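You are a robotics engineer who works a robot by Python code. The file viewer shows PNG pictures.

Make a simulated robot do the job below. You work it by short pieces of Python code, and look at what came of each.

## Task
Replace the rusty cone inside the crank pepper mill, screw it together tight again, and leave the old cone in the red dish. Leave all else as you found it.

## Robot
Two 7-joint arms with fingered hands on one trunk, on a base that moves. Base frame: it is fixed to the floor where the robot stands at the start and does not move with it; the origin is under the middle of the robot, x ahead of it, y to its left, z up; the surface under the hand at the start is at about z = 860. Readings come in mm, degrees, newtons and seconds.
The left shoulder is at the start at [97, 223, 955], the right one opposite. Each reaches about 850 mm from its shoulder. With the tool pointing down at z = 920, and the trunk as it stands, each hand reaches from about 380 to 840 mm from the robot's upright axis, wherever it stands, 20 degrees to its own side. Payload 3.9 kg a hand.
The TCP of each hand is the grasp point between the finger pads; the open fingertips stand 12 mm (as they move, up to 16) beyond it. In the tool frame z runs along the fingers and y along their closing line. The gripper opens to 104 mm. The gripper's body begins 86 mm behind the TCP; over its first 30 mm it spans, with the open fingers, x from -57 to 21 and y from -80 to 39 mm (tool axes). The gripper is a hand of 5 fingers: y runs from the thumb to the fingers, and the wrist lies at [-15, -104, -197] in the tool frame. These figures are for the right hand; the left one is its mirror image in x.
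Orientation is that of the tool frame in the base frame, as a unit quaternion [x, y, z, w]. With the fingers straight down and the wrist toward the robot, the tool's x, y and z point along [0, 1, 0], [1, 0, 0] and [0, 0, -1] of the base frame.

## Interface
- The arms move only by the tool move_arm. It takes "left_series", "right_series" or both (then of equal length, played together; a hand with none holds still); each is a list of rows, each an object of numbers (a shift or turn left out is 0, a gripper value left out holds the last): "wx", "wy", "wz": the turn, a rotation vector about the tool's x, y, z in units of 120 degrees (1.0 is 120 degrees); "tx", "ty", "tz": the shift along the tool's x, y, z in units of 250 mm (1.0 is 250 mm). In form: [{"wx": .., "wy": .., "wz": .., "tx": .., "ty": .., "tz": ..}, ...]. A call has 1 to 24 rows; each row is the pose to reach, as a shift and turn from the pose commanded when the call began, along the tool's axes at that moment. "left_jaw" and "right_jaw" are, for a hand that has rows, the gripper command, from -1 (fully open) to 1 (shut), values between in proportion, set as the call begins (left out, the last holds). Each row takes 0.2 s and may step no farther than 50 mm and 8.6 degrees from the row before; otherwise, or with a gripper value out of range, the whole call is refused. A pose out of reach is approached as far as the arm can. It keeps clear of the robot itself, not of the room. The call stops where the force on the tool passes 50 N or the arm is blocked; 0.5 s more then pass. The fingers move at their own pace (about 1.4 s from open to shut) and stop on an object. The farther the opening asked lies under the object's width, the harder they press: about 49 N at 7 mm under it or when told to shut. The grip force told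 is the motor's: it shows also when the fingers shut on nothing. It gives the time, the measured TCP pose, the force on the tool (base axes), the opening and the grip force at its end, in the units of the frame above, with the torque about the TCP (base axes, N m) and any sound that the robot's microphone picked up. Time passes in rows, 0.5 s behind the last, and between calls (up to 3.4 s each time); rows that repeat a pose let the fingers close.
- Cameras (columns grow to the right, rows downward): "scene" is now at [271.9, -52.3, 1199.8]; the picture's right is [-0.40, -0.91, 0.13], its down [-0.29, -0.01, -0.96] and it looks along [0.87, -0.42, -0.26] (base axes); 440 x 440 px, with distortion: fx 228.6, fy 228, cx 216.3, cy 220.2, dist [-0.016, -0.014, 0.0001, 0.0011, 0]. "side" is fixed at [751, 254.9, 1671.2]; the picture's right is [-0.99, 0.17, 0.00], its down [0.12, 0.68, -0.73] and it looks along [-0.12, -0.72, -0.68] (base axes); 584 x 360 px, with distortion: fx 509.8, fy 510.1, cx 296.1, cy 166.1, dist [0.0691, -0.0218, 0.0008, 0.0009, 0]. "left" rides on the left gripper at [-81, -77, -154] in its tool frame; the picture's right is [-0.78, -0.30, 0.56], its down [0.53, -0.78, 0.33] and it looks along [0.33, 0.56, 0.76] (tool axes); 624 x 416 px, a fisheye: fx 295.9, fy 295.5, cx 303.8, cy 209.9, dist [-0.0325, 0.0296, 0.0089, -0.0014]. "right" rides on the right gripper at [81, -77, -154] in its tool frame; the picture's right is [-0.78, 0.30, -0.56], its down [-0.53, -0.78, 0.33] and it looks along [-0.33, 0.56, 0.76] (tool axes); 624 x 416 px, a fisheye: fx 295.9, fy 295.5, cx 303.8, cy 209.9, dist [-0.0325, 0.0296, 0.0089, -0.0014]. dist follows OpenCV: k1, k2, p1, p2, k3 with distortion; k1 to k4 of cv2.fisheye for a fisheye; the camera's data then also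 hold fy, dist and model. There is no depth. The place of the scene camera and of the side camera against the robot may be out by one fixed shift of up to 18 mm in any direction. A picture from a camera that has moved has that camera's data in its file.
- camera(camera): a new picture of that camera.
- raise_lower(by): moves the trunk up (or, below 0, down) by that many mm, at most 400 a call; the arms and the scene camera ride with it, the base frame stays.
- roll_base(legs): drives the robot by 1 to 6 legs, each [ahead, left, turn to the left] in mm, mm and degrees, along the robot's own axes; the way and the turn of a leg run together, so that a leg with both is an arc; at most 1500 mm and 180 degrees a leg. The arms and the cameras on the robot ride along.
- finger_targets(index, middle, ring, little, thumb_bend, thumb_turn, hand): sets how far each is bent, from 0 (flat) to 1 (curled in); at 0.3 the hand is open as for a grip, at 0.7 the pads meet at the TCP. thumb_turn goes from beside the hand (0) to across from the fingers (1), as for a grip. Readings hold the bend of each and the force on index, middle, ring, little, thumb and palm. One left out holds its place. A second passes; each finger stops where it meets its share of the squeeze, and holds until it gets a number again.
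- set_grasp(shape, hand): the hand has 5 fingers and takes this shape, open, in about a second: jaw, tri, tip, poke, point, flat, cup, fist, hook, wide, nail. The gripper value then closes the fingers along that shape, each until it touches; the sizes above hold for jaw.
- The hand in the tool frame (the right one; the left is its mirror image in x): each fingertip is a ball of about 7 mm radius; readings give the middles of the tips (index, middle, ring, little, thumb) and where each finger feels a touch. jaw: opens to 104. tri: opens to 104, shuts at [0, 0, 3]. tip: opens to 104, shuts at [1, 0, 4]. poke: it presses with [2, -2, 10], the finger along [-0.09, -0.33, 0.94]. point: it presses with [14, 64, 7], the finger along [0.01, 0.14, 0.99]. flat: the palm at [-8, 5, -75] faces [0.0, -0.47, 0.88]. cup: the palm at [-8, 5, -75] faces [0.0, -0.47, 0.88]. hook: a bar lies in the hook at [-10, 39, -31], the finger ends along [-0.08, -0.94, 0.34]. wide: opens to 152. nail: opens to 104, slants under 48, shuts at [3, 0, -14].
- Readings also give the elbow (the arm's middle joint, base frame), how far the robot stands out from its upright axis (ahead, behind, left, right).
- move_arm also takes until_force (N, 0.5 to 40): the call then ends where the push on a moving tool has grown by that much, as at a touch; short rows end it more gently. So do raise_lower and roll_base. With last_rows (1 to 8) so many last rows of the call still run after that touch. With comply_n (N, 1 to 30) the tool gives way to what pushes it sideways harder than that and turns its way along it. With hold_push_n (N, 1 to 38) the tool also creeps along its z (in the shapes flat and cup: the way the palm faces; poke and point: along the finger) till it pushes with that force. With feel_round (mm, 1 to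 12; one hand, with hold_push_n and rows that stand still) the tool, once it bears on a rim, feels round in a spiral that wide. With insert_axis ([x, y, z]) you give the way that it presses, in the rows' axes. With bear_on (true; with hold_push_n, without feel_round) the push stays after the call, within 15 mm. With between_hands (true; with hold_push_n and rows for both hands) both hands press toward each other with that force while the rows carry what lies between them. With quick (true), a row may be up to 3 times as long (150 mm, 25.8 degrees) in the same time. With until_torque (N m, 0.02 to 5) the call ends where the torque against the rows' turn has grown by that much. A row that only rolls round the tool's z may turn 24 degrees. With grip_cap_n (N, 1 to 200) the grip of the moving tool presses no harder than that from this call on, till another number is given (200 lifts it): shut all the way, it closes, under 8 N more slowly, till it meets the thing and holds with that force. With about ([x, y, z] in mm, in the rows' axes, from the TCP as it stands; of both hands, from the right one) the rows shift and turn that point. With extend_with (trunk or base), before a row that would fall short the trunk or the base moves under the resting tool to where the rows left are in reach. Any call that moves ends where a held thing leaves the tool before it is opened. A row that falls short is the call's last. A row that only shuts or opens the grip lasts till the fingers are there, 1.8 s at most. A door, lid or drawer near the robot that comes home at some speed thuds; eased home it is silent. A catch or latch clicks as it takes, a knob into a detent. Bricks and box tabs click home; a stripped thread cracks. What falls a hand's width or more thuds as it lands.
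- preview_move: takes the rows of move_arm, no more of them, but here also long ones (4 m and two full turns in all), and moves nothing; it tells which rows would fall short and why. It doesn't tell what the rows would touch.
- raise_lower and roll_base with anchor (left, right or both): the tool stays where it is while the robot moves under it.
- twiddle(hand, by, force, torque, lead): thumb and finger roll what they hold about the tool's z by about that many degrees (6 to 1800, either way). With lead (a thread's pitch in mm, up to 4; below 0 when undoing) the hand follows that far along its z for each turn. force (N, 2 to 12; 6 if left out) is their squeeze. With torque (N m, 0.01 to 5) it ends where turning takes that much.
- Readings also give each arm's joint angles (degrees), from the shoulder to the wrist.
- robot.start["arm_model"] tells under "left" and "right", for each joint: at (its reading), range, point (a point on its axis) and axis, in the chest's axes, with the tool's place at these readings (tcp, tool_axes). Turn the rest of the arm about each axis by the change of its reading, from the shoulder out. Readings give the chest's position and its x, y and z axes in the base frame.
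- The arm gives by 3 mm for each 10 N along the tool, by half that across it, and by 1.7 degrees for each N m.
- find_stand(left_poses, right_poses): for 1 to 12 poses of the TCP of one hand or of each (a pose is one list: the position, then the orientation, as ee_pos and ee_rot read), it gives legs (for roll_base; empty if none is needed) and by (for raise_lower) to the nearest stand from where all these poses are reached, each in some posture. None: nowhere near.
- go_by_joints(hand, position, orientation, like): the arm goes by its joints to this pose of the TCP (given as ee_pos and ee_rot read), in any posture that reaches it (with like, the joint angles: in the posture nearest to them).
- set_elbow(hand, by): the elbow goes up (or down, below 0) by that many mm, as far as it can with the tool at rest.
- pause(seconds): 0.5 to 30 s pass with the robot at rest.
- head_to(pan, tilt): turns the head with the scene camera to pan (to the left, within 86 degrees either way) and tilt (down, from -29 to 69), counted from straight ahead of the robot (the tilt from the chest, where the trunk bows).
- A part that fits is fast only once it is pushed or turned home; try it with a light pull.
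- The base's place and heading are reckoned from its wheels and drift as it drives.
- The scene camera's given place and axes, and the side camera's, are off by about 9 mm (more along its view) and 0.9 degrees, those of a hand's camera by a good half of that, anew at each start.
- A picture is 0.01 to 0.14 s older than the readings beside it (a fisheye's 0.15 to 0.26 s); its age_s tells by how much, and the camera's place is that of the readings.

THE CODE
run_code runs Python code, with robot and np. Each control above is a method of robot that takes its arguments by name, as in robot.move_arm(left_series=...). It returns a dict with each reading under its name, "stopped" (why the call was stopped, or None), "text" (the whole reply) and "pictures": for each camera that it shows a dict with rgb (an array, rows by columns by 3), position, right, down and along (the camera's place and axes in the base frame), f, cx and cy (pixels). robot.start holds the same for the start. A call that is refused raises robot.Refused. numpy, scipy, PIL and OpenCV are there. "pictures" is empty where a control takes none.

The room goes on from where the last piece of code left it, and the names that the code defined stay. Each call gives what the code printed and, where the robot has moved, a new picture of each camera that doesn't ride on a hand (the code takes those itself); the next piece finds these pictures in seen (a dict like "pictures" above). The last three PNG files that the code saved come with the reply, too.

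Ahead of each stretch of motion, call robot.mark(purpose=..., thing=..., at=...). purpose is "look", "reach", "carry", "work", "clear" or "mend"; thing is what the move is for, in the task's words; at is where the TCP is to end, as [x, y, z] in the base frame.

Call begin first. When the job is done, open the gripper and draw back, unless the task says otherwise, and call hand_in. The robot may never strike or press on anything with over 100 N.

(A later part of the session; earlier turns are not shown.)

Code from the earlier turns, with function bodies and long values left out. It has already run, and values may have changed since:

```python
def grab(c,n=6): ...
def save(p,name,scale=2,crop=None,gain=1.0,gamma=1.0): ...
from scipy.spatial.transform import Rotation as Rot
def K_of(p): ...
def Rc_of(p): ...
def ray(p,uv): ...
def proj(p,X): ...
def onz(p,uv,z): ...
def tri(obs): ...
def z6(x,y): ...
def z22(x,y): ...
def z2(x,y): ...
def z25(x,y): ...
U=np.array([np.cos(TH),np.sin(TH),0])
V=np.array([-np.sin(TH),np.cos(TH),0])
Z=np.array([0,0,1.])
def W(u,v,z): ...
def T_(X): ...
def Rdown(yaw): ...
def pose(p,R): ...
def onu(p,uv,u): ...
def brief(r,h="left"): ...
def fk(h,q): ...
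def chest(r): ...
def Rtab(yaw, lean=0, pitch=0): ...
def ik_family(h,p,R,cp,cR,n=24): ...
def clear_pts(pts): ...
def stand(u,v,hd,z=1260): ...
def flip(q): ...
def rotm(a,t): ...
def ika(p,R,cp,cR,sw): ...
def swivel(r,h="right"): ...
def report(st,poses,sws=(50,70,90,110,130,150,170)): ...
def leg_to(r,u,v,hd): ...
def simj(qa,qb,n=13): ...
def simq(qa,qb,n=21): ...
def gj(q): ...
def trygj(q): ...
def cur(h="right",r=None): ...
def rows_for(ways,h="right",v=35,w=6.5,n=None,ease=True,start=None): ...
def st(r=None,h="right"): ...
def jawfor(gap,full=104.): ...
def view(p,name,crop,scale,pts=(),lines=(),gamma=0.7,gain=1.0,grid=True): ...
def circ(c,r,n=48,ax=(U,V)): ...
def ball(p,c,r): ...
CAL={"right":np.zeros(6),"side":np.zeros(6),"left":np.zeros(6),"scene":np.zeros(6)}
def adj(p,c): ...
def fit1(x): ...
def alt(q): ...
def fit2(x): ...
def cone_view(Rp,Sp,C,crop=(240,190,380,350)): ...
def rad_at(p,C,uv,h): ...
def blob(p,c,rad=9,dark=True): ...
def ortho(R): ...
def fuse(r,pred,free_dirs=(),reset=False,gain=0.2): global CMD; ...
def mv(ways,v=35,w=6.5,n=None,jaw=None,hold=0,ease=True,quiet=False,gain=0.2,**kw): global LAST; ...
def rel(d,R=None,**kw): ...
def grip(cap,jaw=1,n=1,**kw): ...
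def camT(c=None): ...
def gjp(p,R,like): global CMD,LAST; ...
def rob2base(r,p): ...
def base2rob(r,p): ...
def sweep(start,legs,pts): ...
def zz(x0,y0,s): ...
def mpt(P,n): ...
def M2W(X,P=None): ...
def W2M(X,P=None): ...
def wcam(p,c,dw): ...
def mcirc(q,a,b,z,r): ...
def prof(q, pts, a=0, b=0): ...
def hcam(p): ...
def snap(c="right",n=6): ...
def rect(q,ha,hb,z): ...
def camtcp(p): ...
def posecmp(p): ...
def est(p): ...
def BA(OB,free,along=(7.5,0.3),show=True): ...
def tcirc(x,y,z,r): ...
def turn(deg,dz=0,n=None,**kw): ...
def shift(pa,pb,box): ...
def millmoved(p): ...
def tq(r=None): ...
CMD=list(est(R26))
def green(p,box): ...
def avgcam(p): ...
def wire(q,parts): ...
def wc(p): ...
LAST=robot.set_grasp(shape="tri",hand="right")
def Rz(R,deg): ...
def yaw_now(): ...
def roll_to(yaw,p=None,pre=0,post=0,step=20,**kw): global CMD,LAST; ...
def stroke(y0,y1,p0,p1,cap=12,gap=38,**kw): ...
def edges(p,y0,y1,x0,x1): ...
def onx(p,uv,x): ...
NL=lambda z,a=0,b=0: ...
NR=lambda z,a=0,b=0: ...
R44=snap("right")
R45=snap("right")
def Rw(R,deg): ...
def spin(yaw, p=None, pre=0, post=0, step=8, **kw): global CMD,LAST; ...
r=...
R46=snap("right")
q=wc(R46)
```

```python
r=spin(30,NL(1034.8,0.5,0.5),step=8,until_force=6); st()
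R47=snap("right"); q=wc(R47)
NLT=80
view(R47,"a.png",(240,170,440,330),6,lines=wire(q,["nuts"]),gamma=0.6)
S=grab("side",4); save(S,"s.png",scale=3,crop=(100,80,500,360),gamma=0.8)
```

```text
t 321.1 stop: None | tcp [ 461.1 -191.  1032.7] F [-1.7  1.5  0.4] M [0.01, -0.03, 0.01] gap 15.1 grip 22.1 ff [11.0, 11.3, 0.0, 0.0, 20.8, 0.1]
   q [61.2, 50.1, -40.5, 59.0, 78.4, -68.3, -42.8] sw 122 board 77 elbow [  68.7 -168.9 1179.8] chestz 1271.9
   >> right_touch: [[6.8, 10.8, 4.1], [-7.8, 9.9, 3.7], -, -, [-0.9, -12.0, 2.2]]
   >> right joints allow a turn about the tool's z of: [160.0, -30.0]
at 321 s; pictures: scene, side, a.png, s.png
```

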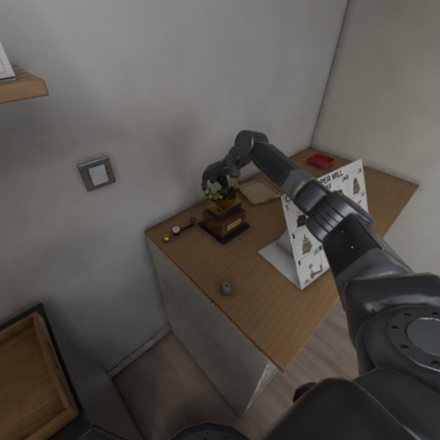

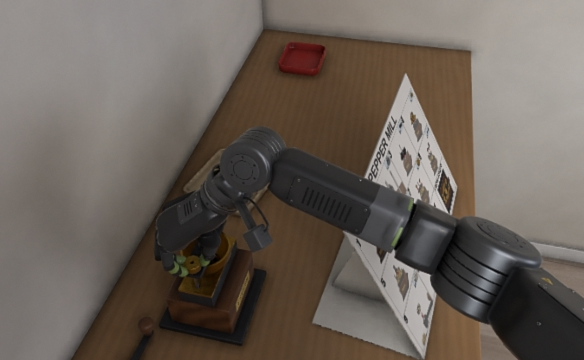

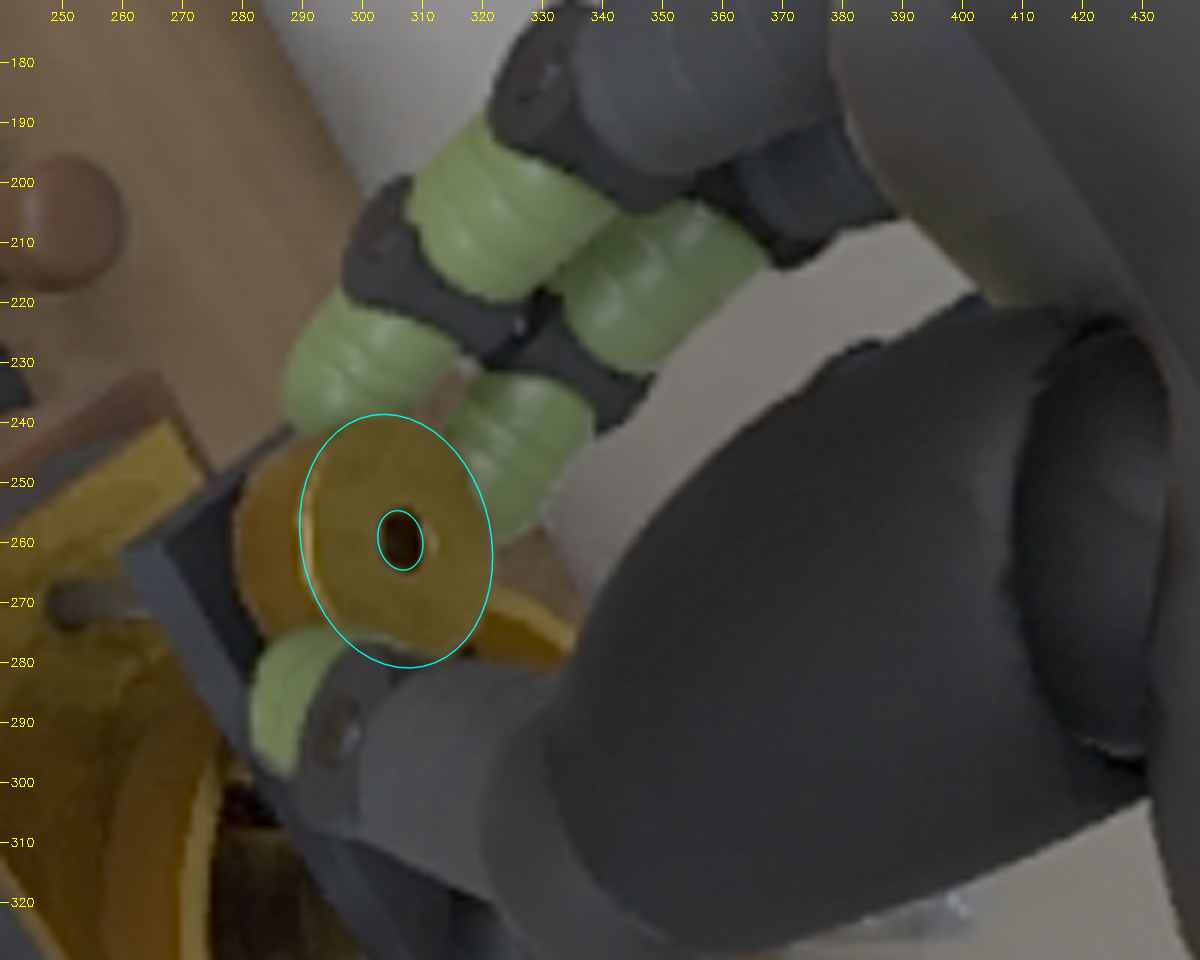

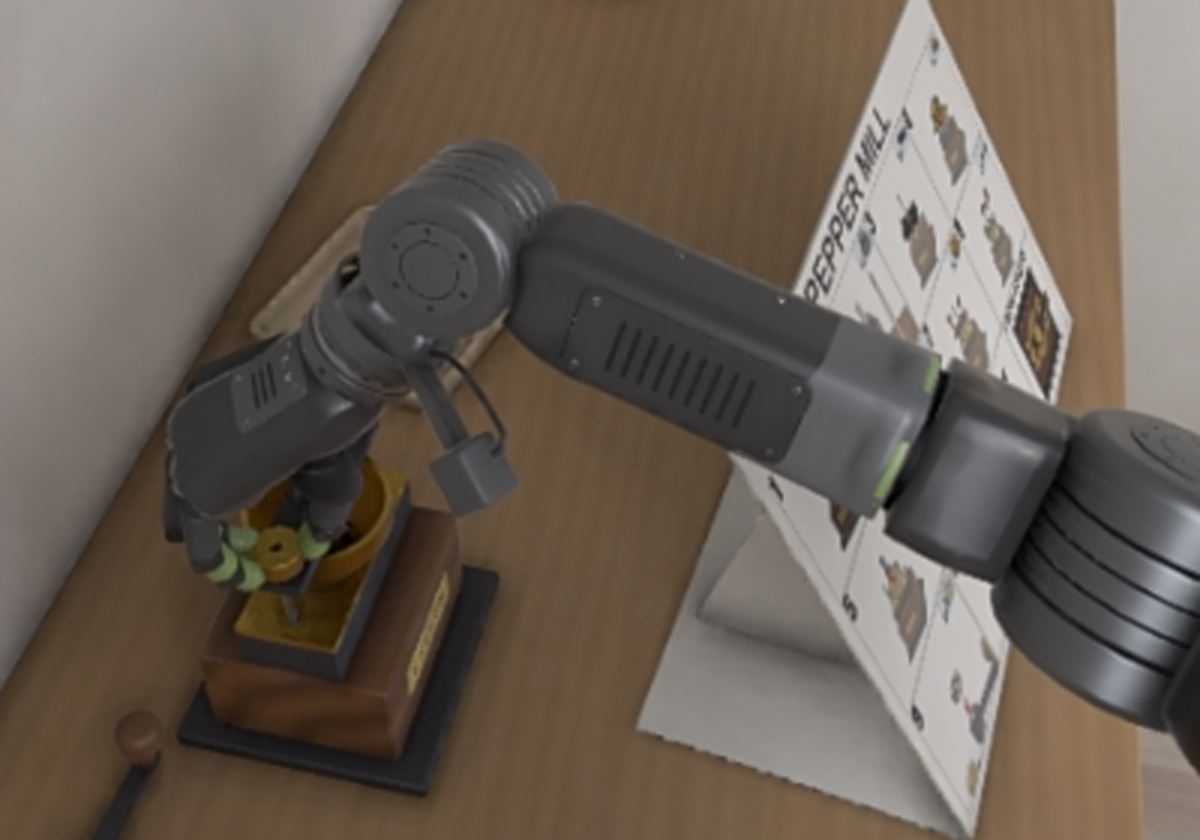

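```python
def strk(y0,y1,p0,p1,cap=12,gap=38,post=0,so=18,sc=17,**kw):
    r=spin(y0,p0,pre=2,step=so,post=0,right_jaw=jawfor(gap)); assert r["stopped"] is None and "out of reach" not in r["text"],r["text"]
    a=W2M(cur()[0]); fo=r["right_finger forces"]
    r=spin(y1,p1,pre=3,step=sc,post=post,right_jaw=1.,grip_cap_n=cap,**kw); print("t",r["time"],a,max(fo),W2M(cur()[0]),end=""); tq(); return r
zn=1034.8
for i in range(4):
    r=strk(-50,48,NL(zn,0.5,0.5),NL(zn+0.3,0.5,0.5)); zn+=0.3; NLT+=98
    if r["stopped"] or "out of reach" in r["text"]: print(r["text"]); break
st()
R48=snap("right"); q=wc(R48)
view(R48,"a.png",(240,200,360,320),8,lines=wire(q,["nuts","bridge"]),gamma=0.6)
view(R47,"b.png",(240,200,360,320),8,lines=wire(wc(R47),["nuts","bridge"]),gamma=0.6)
```

```text
t 327.1 [   0.1   47.6 1034.7] 0.1 [  -0.3   47.5 1034.7]   Mz -0.04 F [0.0, -1.6, 0.7] gap 17.4 grip 12.1 [5.7, 5.7] 11.5 tips x [8.4, -9.5, 0.1] None []
t 334.0 [  -0.2   48.2 1035.1] 0.1 [  -0.2   48.  1033.8]   Mz 0.0 F [-0.9, -1.0, 1.0] gap 14.7 grip 8.7 [6.6, 4.5] 11.1 tips x [9.4, -8.7, 0.3] None []
t 340.0 [   1.1   47.3 1033.9] 0.0 [   1.7   48.1 1034.4]   Mz -0.04 F [-1.9, 0.6, 0.4] gap 18.4 grip 12.2 [5.7, 5.8] 10.6 tips x [8.4, -9.0, 1.1] None []
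t 346.2 [   0.2   49.4 1034. ] 0.1 [  -0.3   49.3 1034.4]   Mz -0.05 F [-1.1, 2.1, -0.4] gap 17.7 grip 12.6 [7.2, 5.4] 10.9 tips x [8.8, -9.9, 1.8] None []
t 346.2 stop: None | tcp [ 460.9 -188.9 1034.4] F [-1.1  2.1 -0.4] M [0.04, -0.01, -0.05] gap 17.7 grip 12.6 ff [7.2, 5.4, 0.1, 0.1, 10.9, 0.0]
   q [68.4, 46.3, -44.3, 44.7, 88.8, -76.5, -68.6] sw 123 board 81 elbow [  95.7 -154.9 1196. ] chestz 1269.2
   >> right_touch: [[6.1, 10.0, 5.2], [-7.2, 10.9, 3.4], -, -, [2.0, -12.8, 2.4]]
   >> right joints allow a turn about the tool's z of: [180.0, -10.0]
at 346 s; pictures: scene, side, a.png, b.png
```

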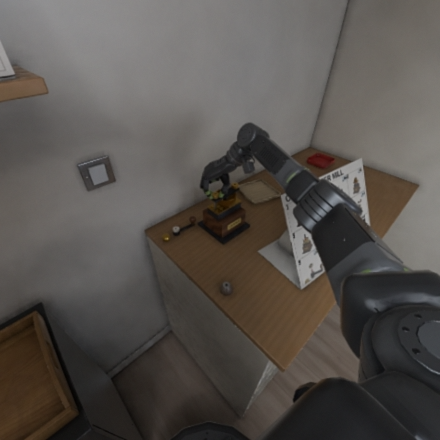

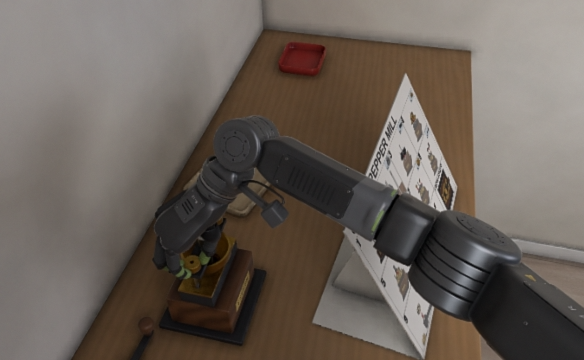

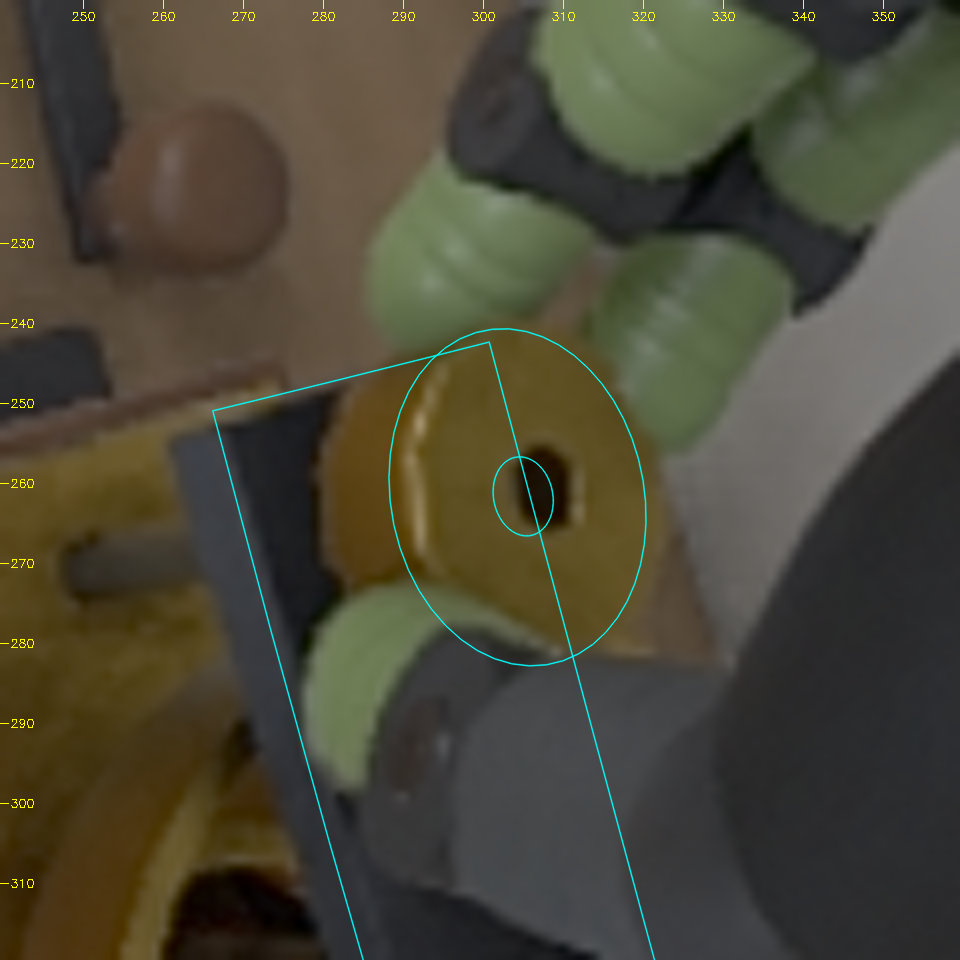

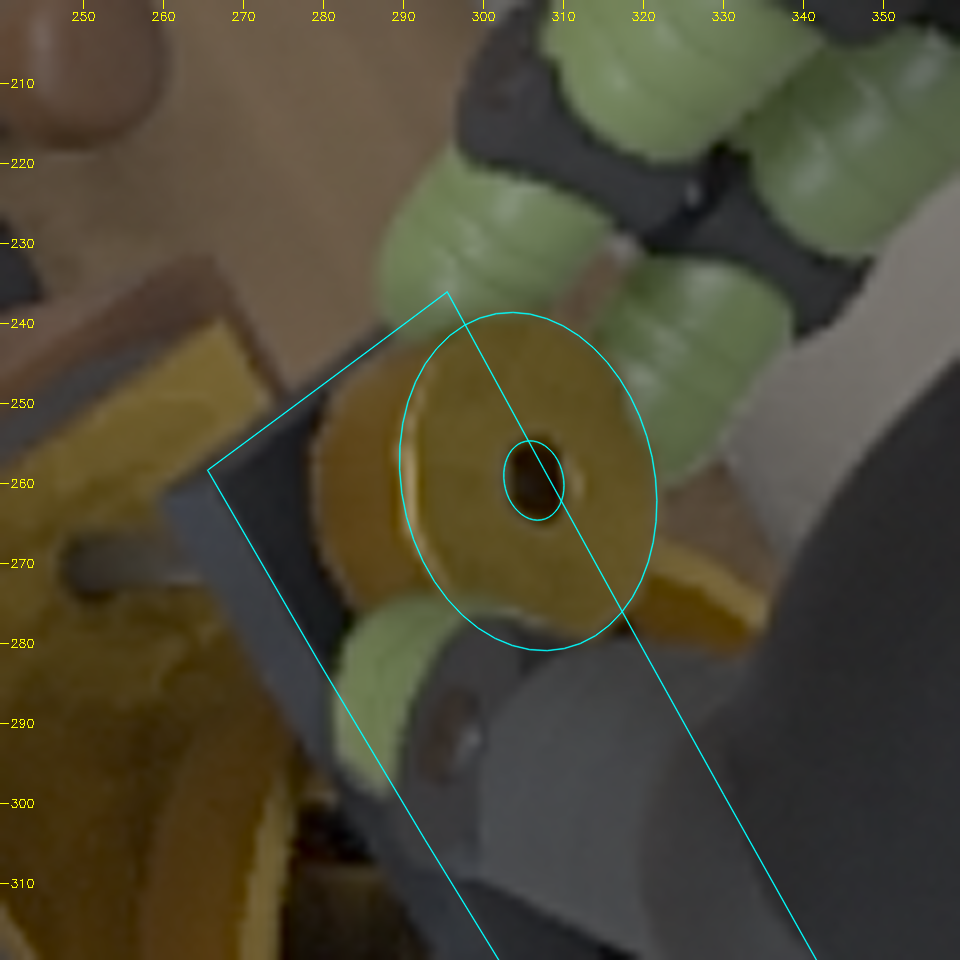

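```python
def nutz(s,uv,b):
    q=wc(s); zs=np.linspace(1025,1060,141); P=proj(q,np.array([M2W([0,b,z]) for z in zs])); d=np.linalg.norm(P-np.array(uv),axis=1); return zs[d.argmin()],d.min()
print(nutz(R47,(306.7,259.5),47.8),nutz(R48,(307.6,260.6),47.8))
zn=1036.8
for i in range(4):
    r=strk(-50,46,NL(zn,0.5,0.3),NL(zn+3.4,0.5,0.0),post=2); zn+=0.4; NLT+=96
    if r["stopped"] or "out of reach" in r["text"]: print(r["text"]); break
    if r["right_ft_force"][2]>-1.6: break
R49=snap("right"); q=wc(R49); print(NLT)
view(R49,"a.png",(240,200,360,320),8,lines=wire(q,["nuts","bridge"]),gamma=0.6)
```

```text
(np.float64(1035.25), np.float64(0.12223276256318451)) (np.float64(1037.25), np.float64(0.3726569646777108))
t 352.5 [  -0.8   48.6 1035.5] 0.1 [   1.7   47.6 1036.8]   Mz 0.0 F [-2.1, 2.5, -3.3] gap 18.0 grip 11.7 [6.2, 5.9] 9.7 tips x [9.3, -8.2, 2.5] None []
t 359.7 [   0.5   46.7 1035.7] 0.1 [   1.3   47.6 1036.5]   Mz -0.06 F [2.0, 1.4, -5.5] gap 17.3 grip 11.9 [6.6, 6.7] 9.1 tips x [9.1, -8.3, 1.3] None []
t 366.6 [  -0.3   47.  1036.3] 0.1 [   0.1   45.8 1038.2]   Mz 0.01 F [2.7, 1.7, -3.1] gap 17.5 grip 12.2 [5.3, 7.6] 9.2 tips x [9.4, -8.6, 0.7] None []
t 373.2 [   0.8   47.  1036.8] 0.1 [   0.6   46.4 1037.3]   Mz -0.01 F [-0.9, 1.9, -2.7] gap 18.6 grip 12.3 [7.0, 6.0] 9.9 tips x [9.0, -9.0, 1.3] None []
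856
at 373 s; pictures: scene, side, a.png
```

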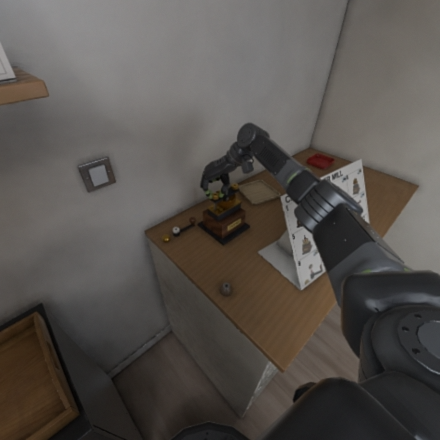

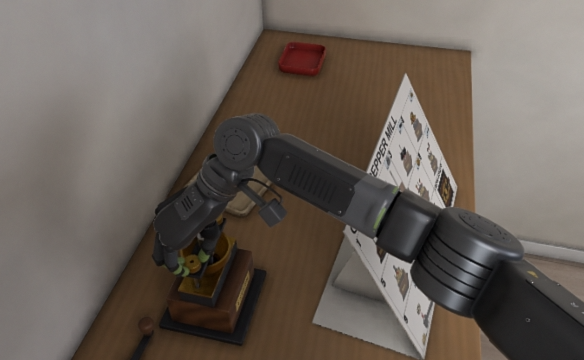

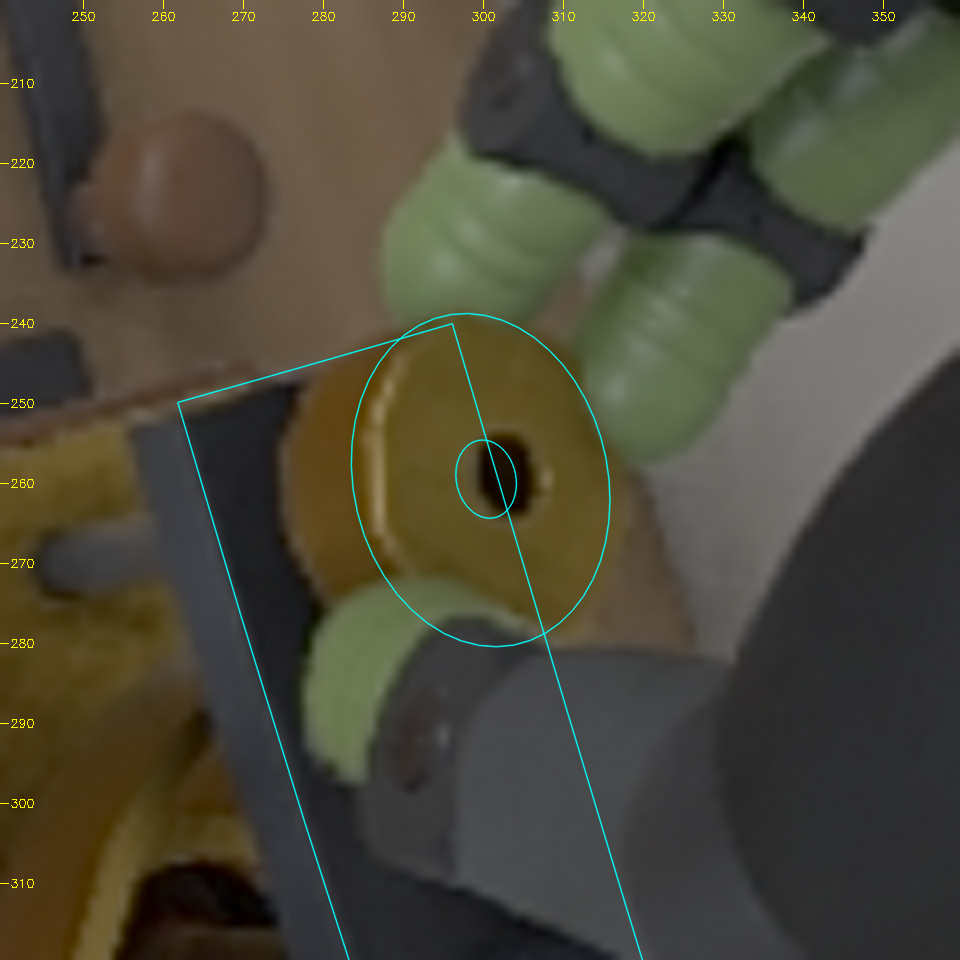

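```python
def darkc(p,uv,r=3):
    a=np.asarray(p["rgb"]).astype(float)[...,0]; x,y=uv
    for _ in range(3):
        X,Y=np.meshgrid(np.arange(int(round(x))-r-1,int(round(x))+r+2),np.arange(int(round(y))-r-1,int(round(y))+r+2)); d=np.hypot(X-x,Y-y); A=a[Y,X]
        bg=np.median(A[(d>r-0.5)&(d<r+1.2)]); w=np.clip(bg-A-4,0,None)*(d<=r); x,y=(w*X).sum()/w.sum(),(w*Y).sum()/w.sum()
    return np.array([x,y])
S49=grab("side",8)
np.set_printoptions(precision=2)
for nm in ("SD2","SD4","SD11","SD13","SDa","S","S49"):
    try: print(nm,darkc(globals()[nm],(191.5,262)))
    except Exception as e: print(nm,e)
print([k for k in CAL]); qs=adj(S49,CAL["side"]); print(proj(qs,np.array([NL(1034.8),NL(1044.8),NR(1034.8),NR(1044.8)])))
np.set_printoptions(precision=1)
view(S49,"s.png",(170,235,220,285),14,gamma=0.7)
```

```text
SD2 [191.63 262.27]
SD4 [191.64 262.27]
SD11 [191.62 262.26]
SD13 [191.62 262.24]
SDa [191.5  262.07]
S [191.61 262.1 ]
S49 [191.45 261.21]
['right', 'side', 'left', 'scene']
[[192.8  259.19]
 [191.9  255.14]
 [214.61 212.49]
 [213.96 208.4 ]]
at 373 s; pictures: s.png
```

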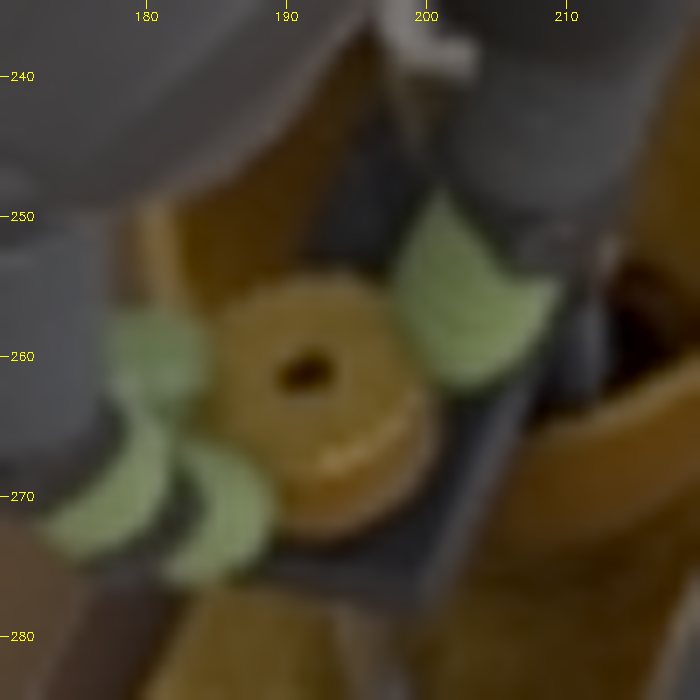

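```python
RD=Rtab(-25,0,-10); PT=np.array([14,63,0.])
hover=NL(1037.3+7+20,-8,0)-RD@PT
cp,cR=chest(LAST)
for sw in (105,120,130):
    o=ika(hover-Z*20,RD,cp,cR,sw); q_,pts,d=o; q_=flip(q_); print(sw,d,q_,clear_pts(pts))
print(T_(hover))
robot.mark(purpose="reach",thing="left thumb nut of the pepper mill",at=(hover-Z*20).tolist())
r=grip(None,jaw=jawfor(38),n=1)
r=mv([(NL(1062),None),(hover+Z*3,RD)],v=30,w=8,gain=0)
LAST=robot.set_grasp(shape="point",hand="right"); st(); print(LAST["right_fingertips"])
R50=snap("right"); q=wc(R50)
view(R50,"a.png",(200,100,440,340),5,lines=wire(q,["bridge"])+[mcirc(q,0,47.8,1037.3,r_) for r_ in (3,8,12.7)],gamma=0.6)
S=grab("side",4); save(S,"s.png",scale=3,crop=(100,80,500,360),gamma=0.8)
```

```text
105 434.14646386711024 [ 42.4  67.1 -41.  100.5  39.8 -63.4  50. ] 99.07351419798775
120 434.14646386711024 [ 30.4  57.4 -20.2 100.5  34.8 -70.6  39.7] 99.07351419798775
130 434.14646386711024 [ 27.1  50.3 -10.7 100.5  30.8 -75.   32.7] 99.07351419798775
[ 391.  -176.9 1053.4]
t 375.7 stop: None | tcp [ 461.9 -191.7 1037.1] F [ 1.  -0.3 -0.1] M [-0.02, -0.01, 0.0] gap 39.1 grip 0.2 ff [0.1, 0.0, 0.0, 0.0, 0.0, 0.1]
   q [68.3, 46.6, -44.6, 45.1, 88.7, -75.5, -66.5] sw 122 board 84 elbow [  94.5 -155.1 1199.3] chestz 1272.8
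   >> right joints allow a turn about the tool's z of: [170.0, -10.0]
   tips [9.4, 26.2, 2.0] [0.0, -26.6, 2.4]
t 378.3 stop: None | tcp [ 390.2 -176.6 1054.7] F [-1.  -0.2  0. ] M [0.0, 0.01, -0.03] gap 39.1 grip 0.0 ff [0.0, 0.0, 0.1, 0.0, 0.1, 0.1]
   q [47.7, 69.1, -44.4, 102.3, 42.3, -65.4, 51.0] sw 104 board 109 elbow [ -29.7 -215.8 1193. ] chestz 1271.1
   >> right joints allow a turn about the tool's z of: [140.0, -180.0]
t 379.9 stop: None | tcp [ 390.4 -176.7 1054.7] F [ 0.2 -0.1 -0.5] M [0.01, -0.03, 0.01] gap 0.0 grip 0.1 ff [0.0, 0.0, 0.1, 0.0, 0.1, 0.1]
   q [47.8, 69.0, -44.4, 102.2, 42.4, -65.5, 50.8] sw 104 board 109 elbow [ -29.7 -215.8 1193. ] chestz 1271.1
[[14.0, 66.9, -2.2], [-10.3, -7.6, -51.9], [-25.4, -11.2, -57.4], [-37.6, -10.8, -61.9], [19.1, 32.7, -27.2]]
at 380 s; pictures: scene, side, a.png, s.png
```

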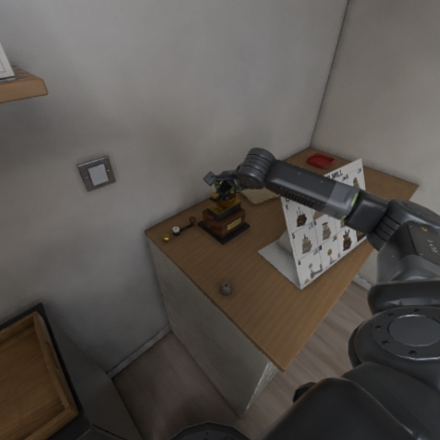

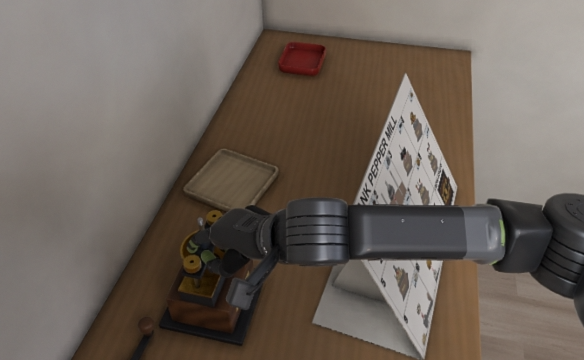

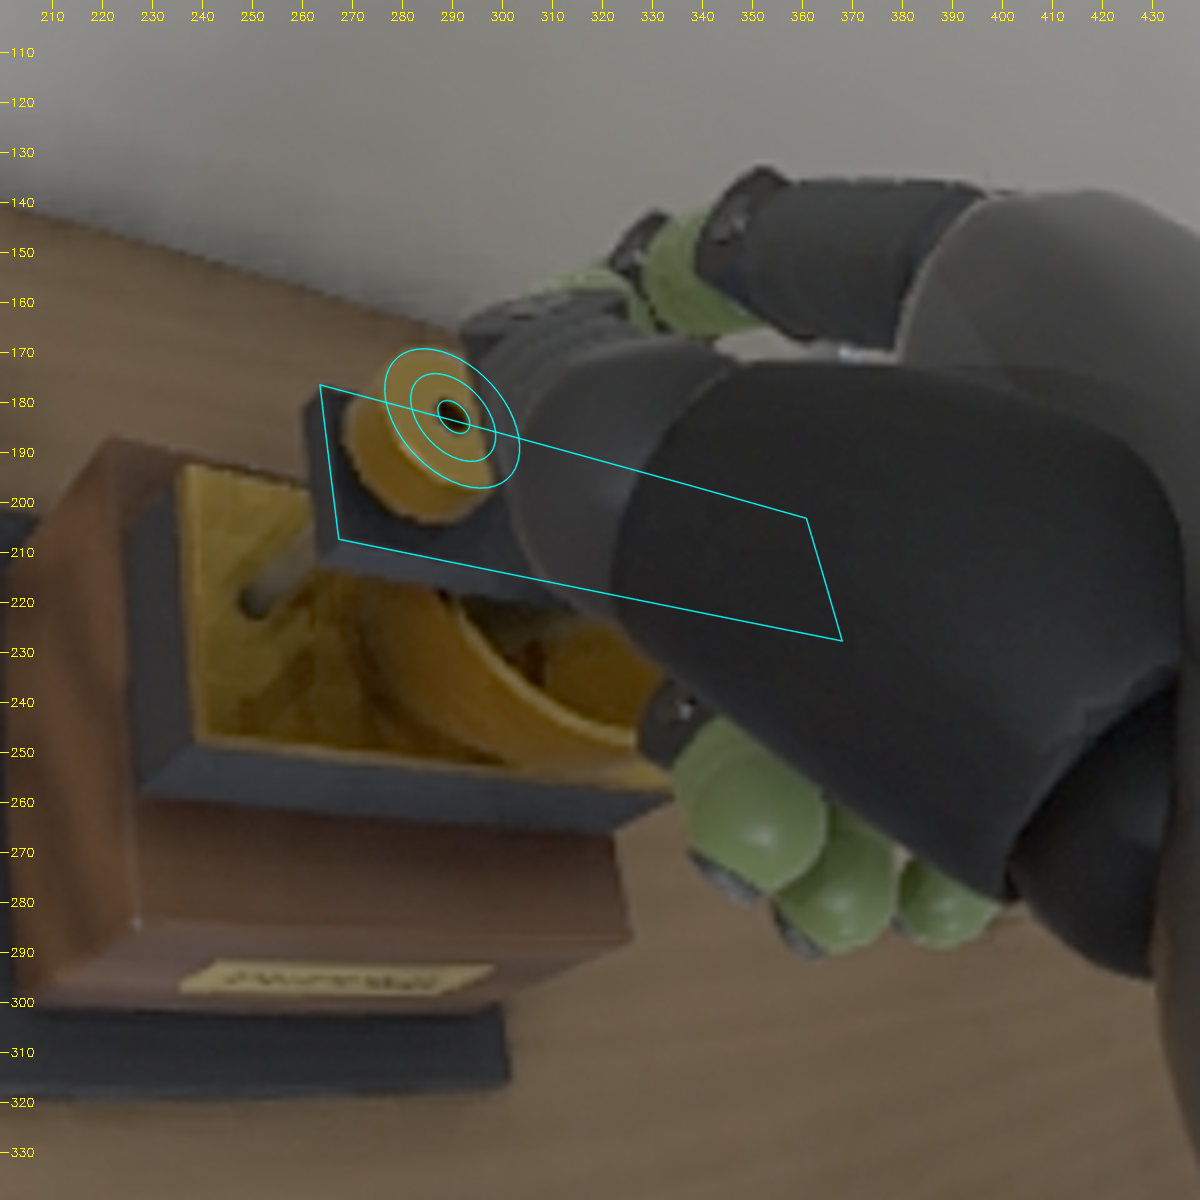

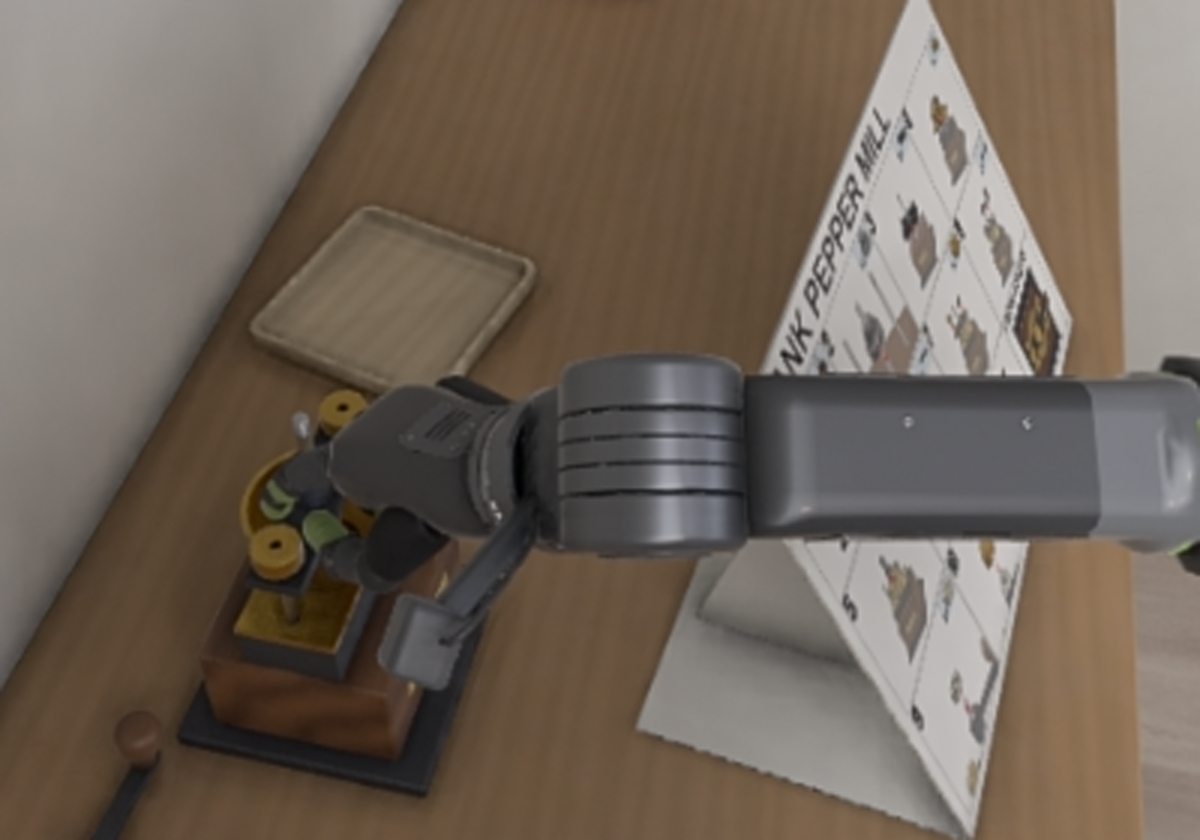

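```python
PT=np.array(LAST["right_fingertips"][0],float)
def tipw(r=None):
    p,R=cur("right",r); return W2M(p+R@np.array((r or LAST)["right_fingertips"][0],float))
print(tipw())
r=mv([(NL(1037.3+7+6,-8.3,0)-RD@PT,None)],n=2,ease=False,gain=0)
print(tipw())
r=rel([0,0,-11],n=3,ease=False,until_force=2); print(tipw(),LAST["right_fingertips"][0])
R51=snap("right"); q=wc(R51)
view(R51,"a.png",(240,110,380,250),7,lines=[mcirc(q,0,47.8,1037.3,r_) for r_ in (3,8,12.7)],gamma=0.6)
S=grab("side",4); view(S,"s.png",(160,225,240,295),12,gamma=0.7)
```

```text
[  -5.6   46.4 1068.5]
t 380.8 stop: None | tcp [ 385.5 -176.6 1034.6] F [-0.7  0.8  0.4] M [0.01, 0.03, -0.03] gap 95.9 grip 0.0 ff [0.1, 0.0, 0.0, 0.1, 0.1, 0.1]
   q [45.0, 69.5, -44.9, 102.6, 40.5, -62.9, 52.8] sw 102 board 98 elbow [ -31.8 -215.7 1189.9] chestz 1271.1
   >> right joints allow a turn about the tool's z of: [140.0, -180.0]
[ -13.2   47.7 1045.4]
t 382.1 stop: stopped in row 3 (right hand): the force on the tool changed by as much as was asked; the commanded pose now lies on the row's line, as far along as the tool got | tcp [ 387.6 -176.4 1031.5] F [-0.8  0.3  1.7] M [-0.06, -0.04, 0.0] gap 0.0 grip 0.1 ff [1.2, 0.0, 0.0, 0.0, 0.1, 0.0]
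   q [44.6, 69.1, -45.0, 102.2, 39.8, -62.4, 53.1] sw 102 board 97 elbow [ -32.  -216.  1188.9] chestz 1271.1
   >> right_touch: [[14.2, 61.9, 5.2], -, -, -, -]
   >> right joints allow a turn about the tool's z of: [140.0, -180.0]
   >> stopped in row 3 (right hand): the force on the tool changed by as much as was asked; the commanded pose now lies on the row's line, as far along as the tool got
[ -11.2   47.9 1042.7] [13.8, 63.4, 0.2]
at 382 s; pictures: scene, side, a.png, s.png
```

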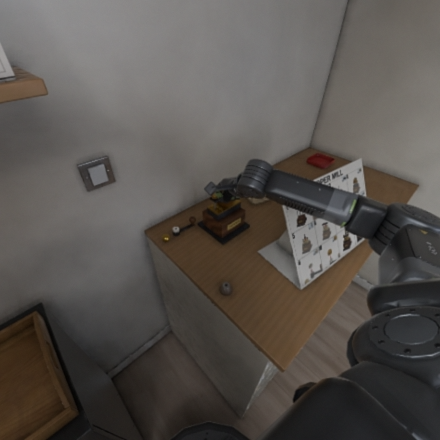

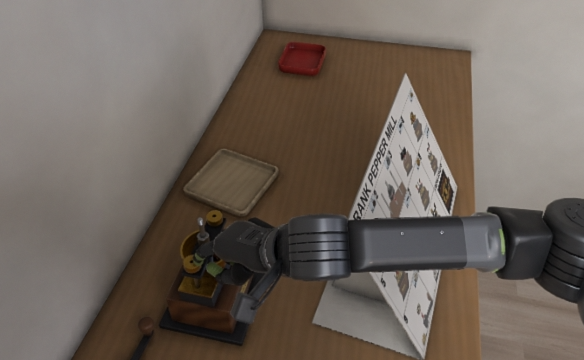

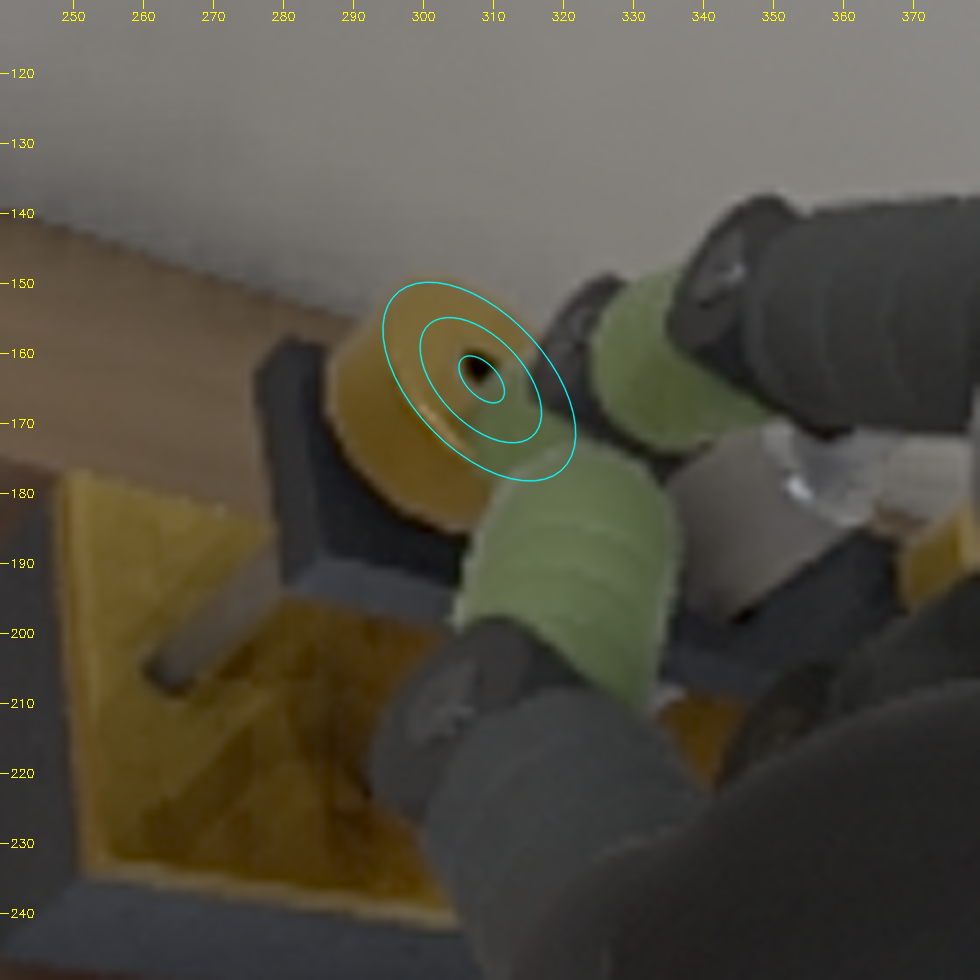

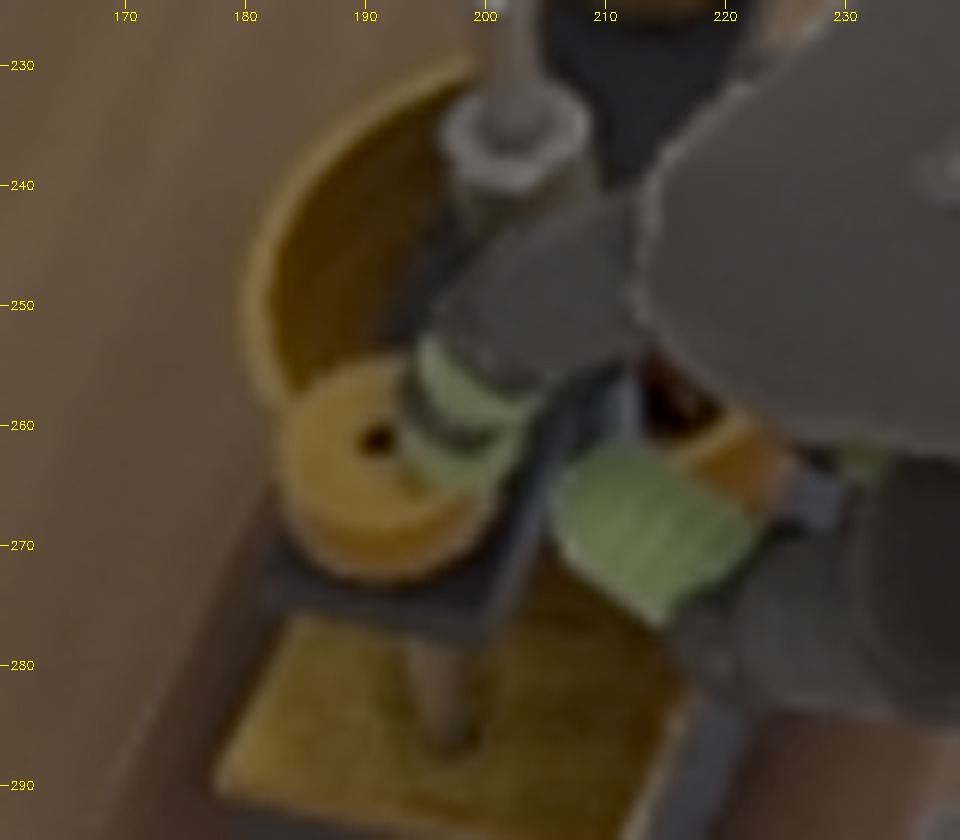

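```python
PT=np.array([14,63.4,0.2])
def dial(N,turns,rad=8.3,per=8,push=5,off=(0.7,0),pitch=1.0,first=1,**kw):
    # N: function z->world point on the nut axis; turns>0 anticlockwise (undo)
    global LAST,CMD
    p0,R0=CMD; t0=W2M(p0+R0@PT); c=W2M(N(t0[2],*off)); ph=np.arctan2(t0[1]-c[1],t0[0]-c[0]); n=int(round(abs(turns)*per)); rows=[]
    for i in range(1,n+1):
        a=ph+np.sign(turns)*2*np.pi*i/per; tp=M2W([c[0]+rad*np.cos(a),c[1]+rad*np.sin(a),t0[2]+pitch*np.sign(turns)*i/per])
        p=tp-R0@PT; t=R0.T@(p-p0)/250; rows.append(dict(tx=float(t[0]),ty=float(t[1]),tz=float(t[2])))
    ax=R0.T@np.array([0,0,-1.])
    LAST=robot.move_arm(right_series=rows,hold_push_n=push,insert_axis=[float(x) for x in ax],**kw)
    pm,Rm=cur()
    CMD=[np.array([p[0],p[1],pm[2]-0.25*max(LAST["right_ft_force"][2],0)]),R0] if not LAST["stopped"] else [pm,R0]
    st(); print("   tip",tipw(),"aim",W2M(tp),LAST["right_fingertips"][0]); return LAST
S0L=darkc(grab("side",8),(191,261)); print(S0L)
robot.mark(purpose="work",thing="left thumb nut of the pepper mill",at=CMD[0].tolist())
r=dial(NL,2,per=10)
S=grab("side",8); view(S,"s.png",(160,225,240,295),12,gamma=0.7); print(darkc(S,(191,260.5))-S0L)
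R52=snap("right"); q=wc(R52)
view(R52,"a.png",(240,110,380,250),7,lines=[mcirc(q,0,47.8,1039.3,r_) for r_ in (3,8,12.7)],gamma=0.6)
```

```text
[192.  260.8]
t 386.6 stop: None | tcp [ 391.6 -176.1 1028.1] F [2.5 0.4 3.6] M [-0.1, -0.14, 0.05] gap 0.0 grip 0.0 ff [3.4, 0.0, 0.1, 0.1, 0.1, 0.0]
   q [43.8, 68.2, -44.2, 101.6, 39.0, -62.1, 52.8] sw 103 board 99 elbow [ -31.  -213.5 1183.4] chestz 1271.1
   >> right_touch: [[17.7, 65.2, 4.6], -, -, -, -]
   >> right joints allow a turn about the tool's z of: [150.0, -180.0]
   tip [  -3.4   49.8 1041.1] aim [  -7.5   48.7 1044.3] [16.8, 66.4, -0.9]
[-1.3 -0.5]
at 387 s; pictures: scene, side, s.png, a.png
```

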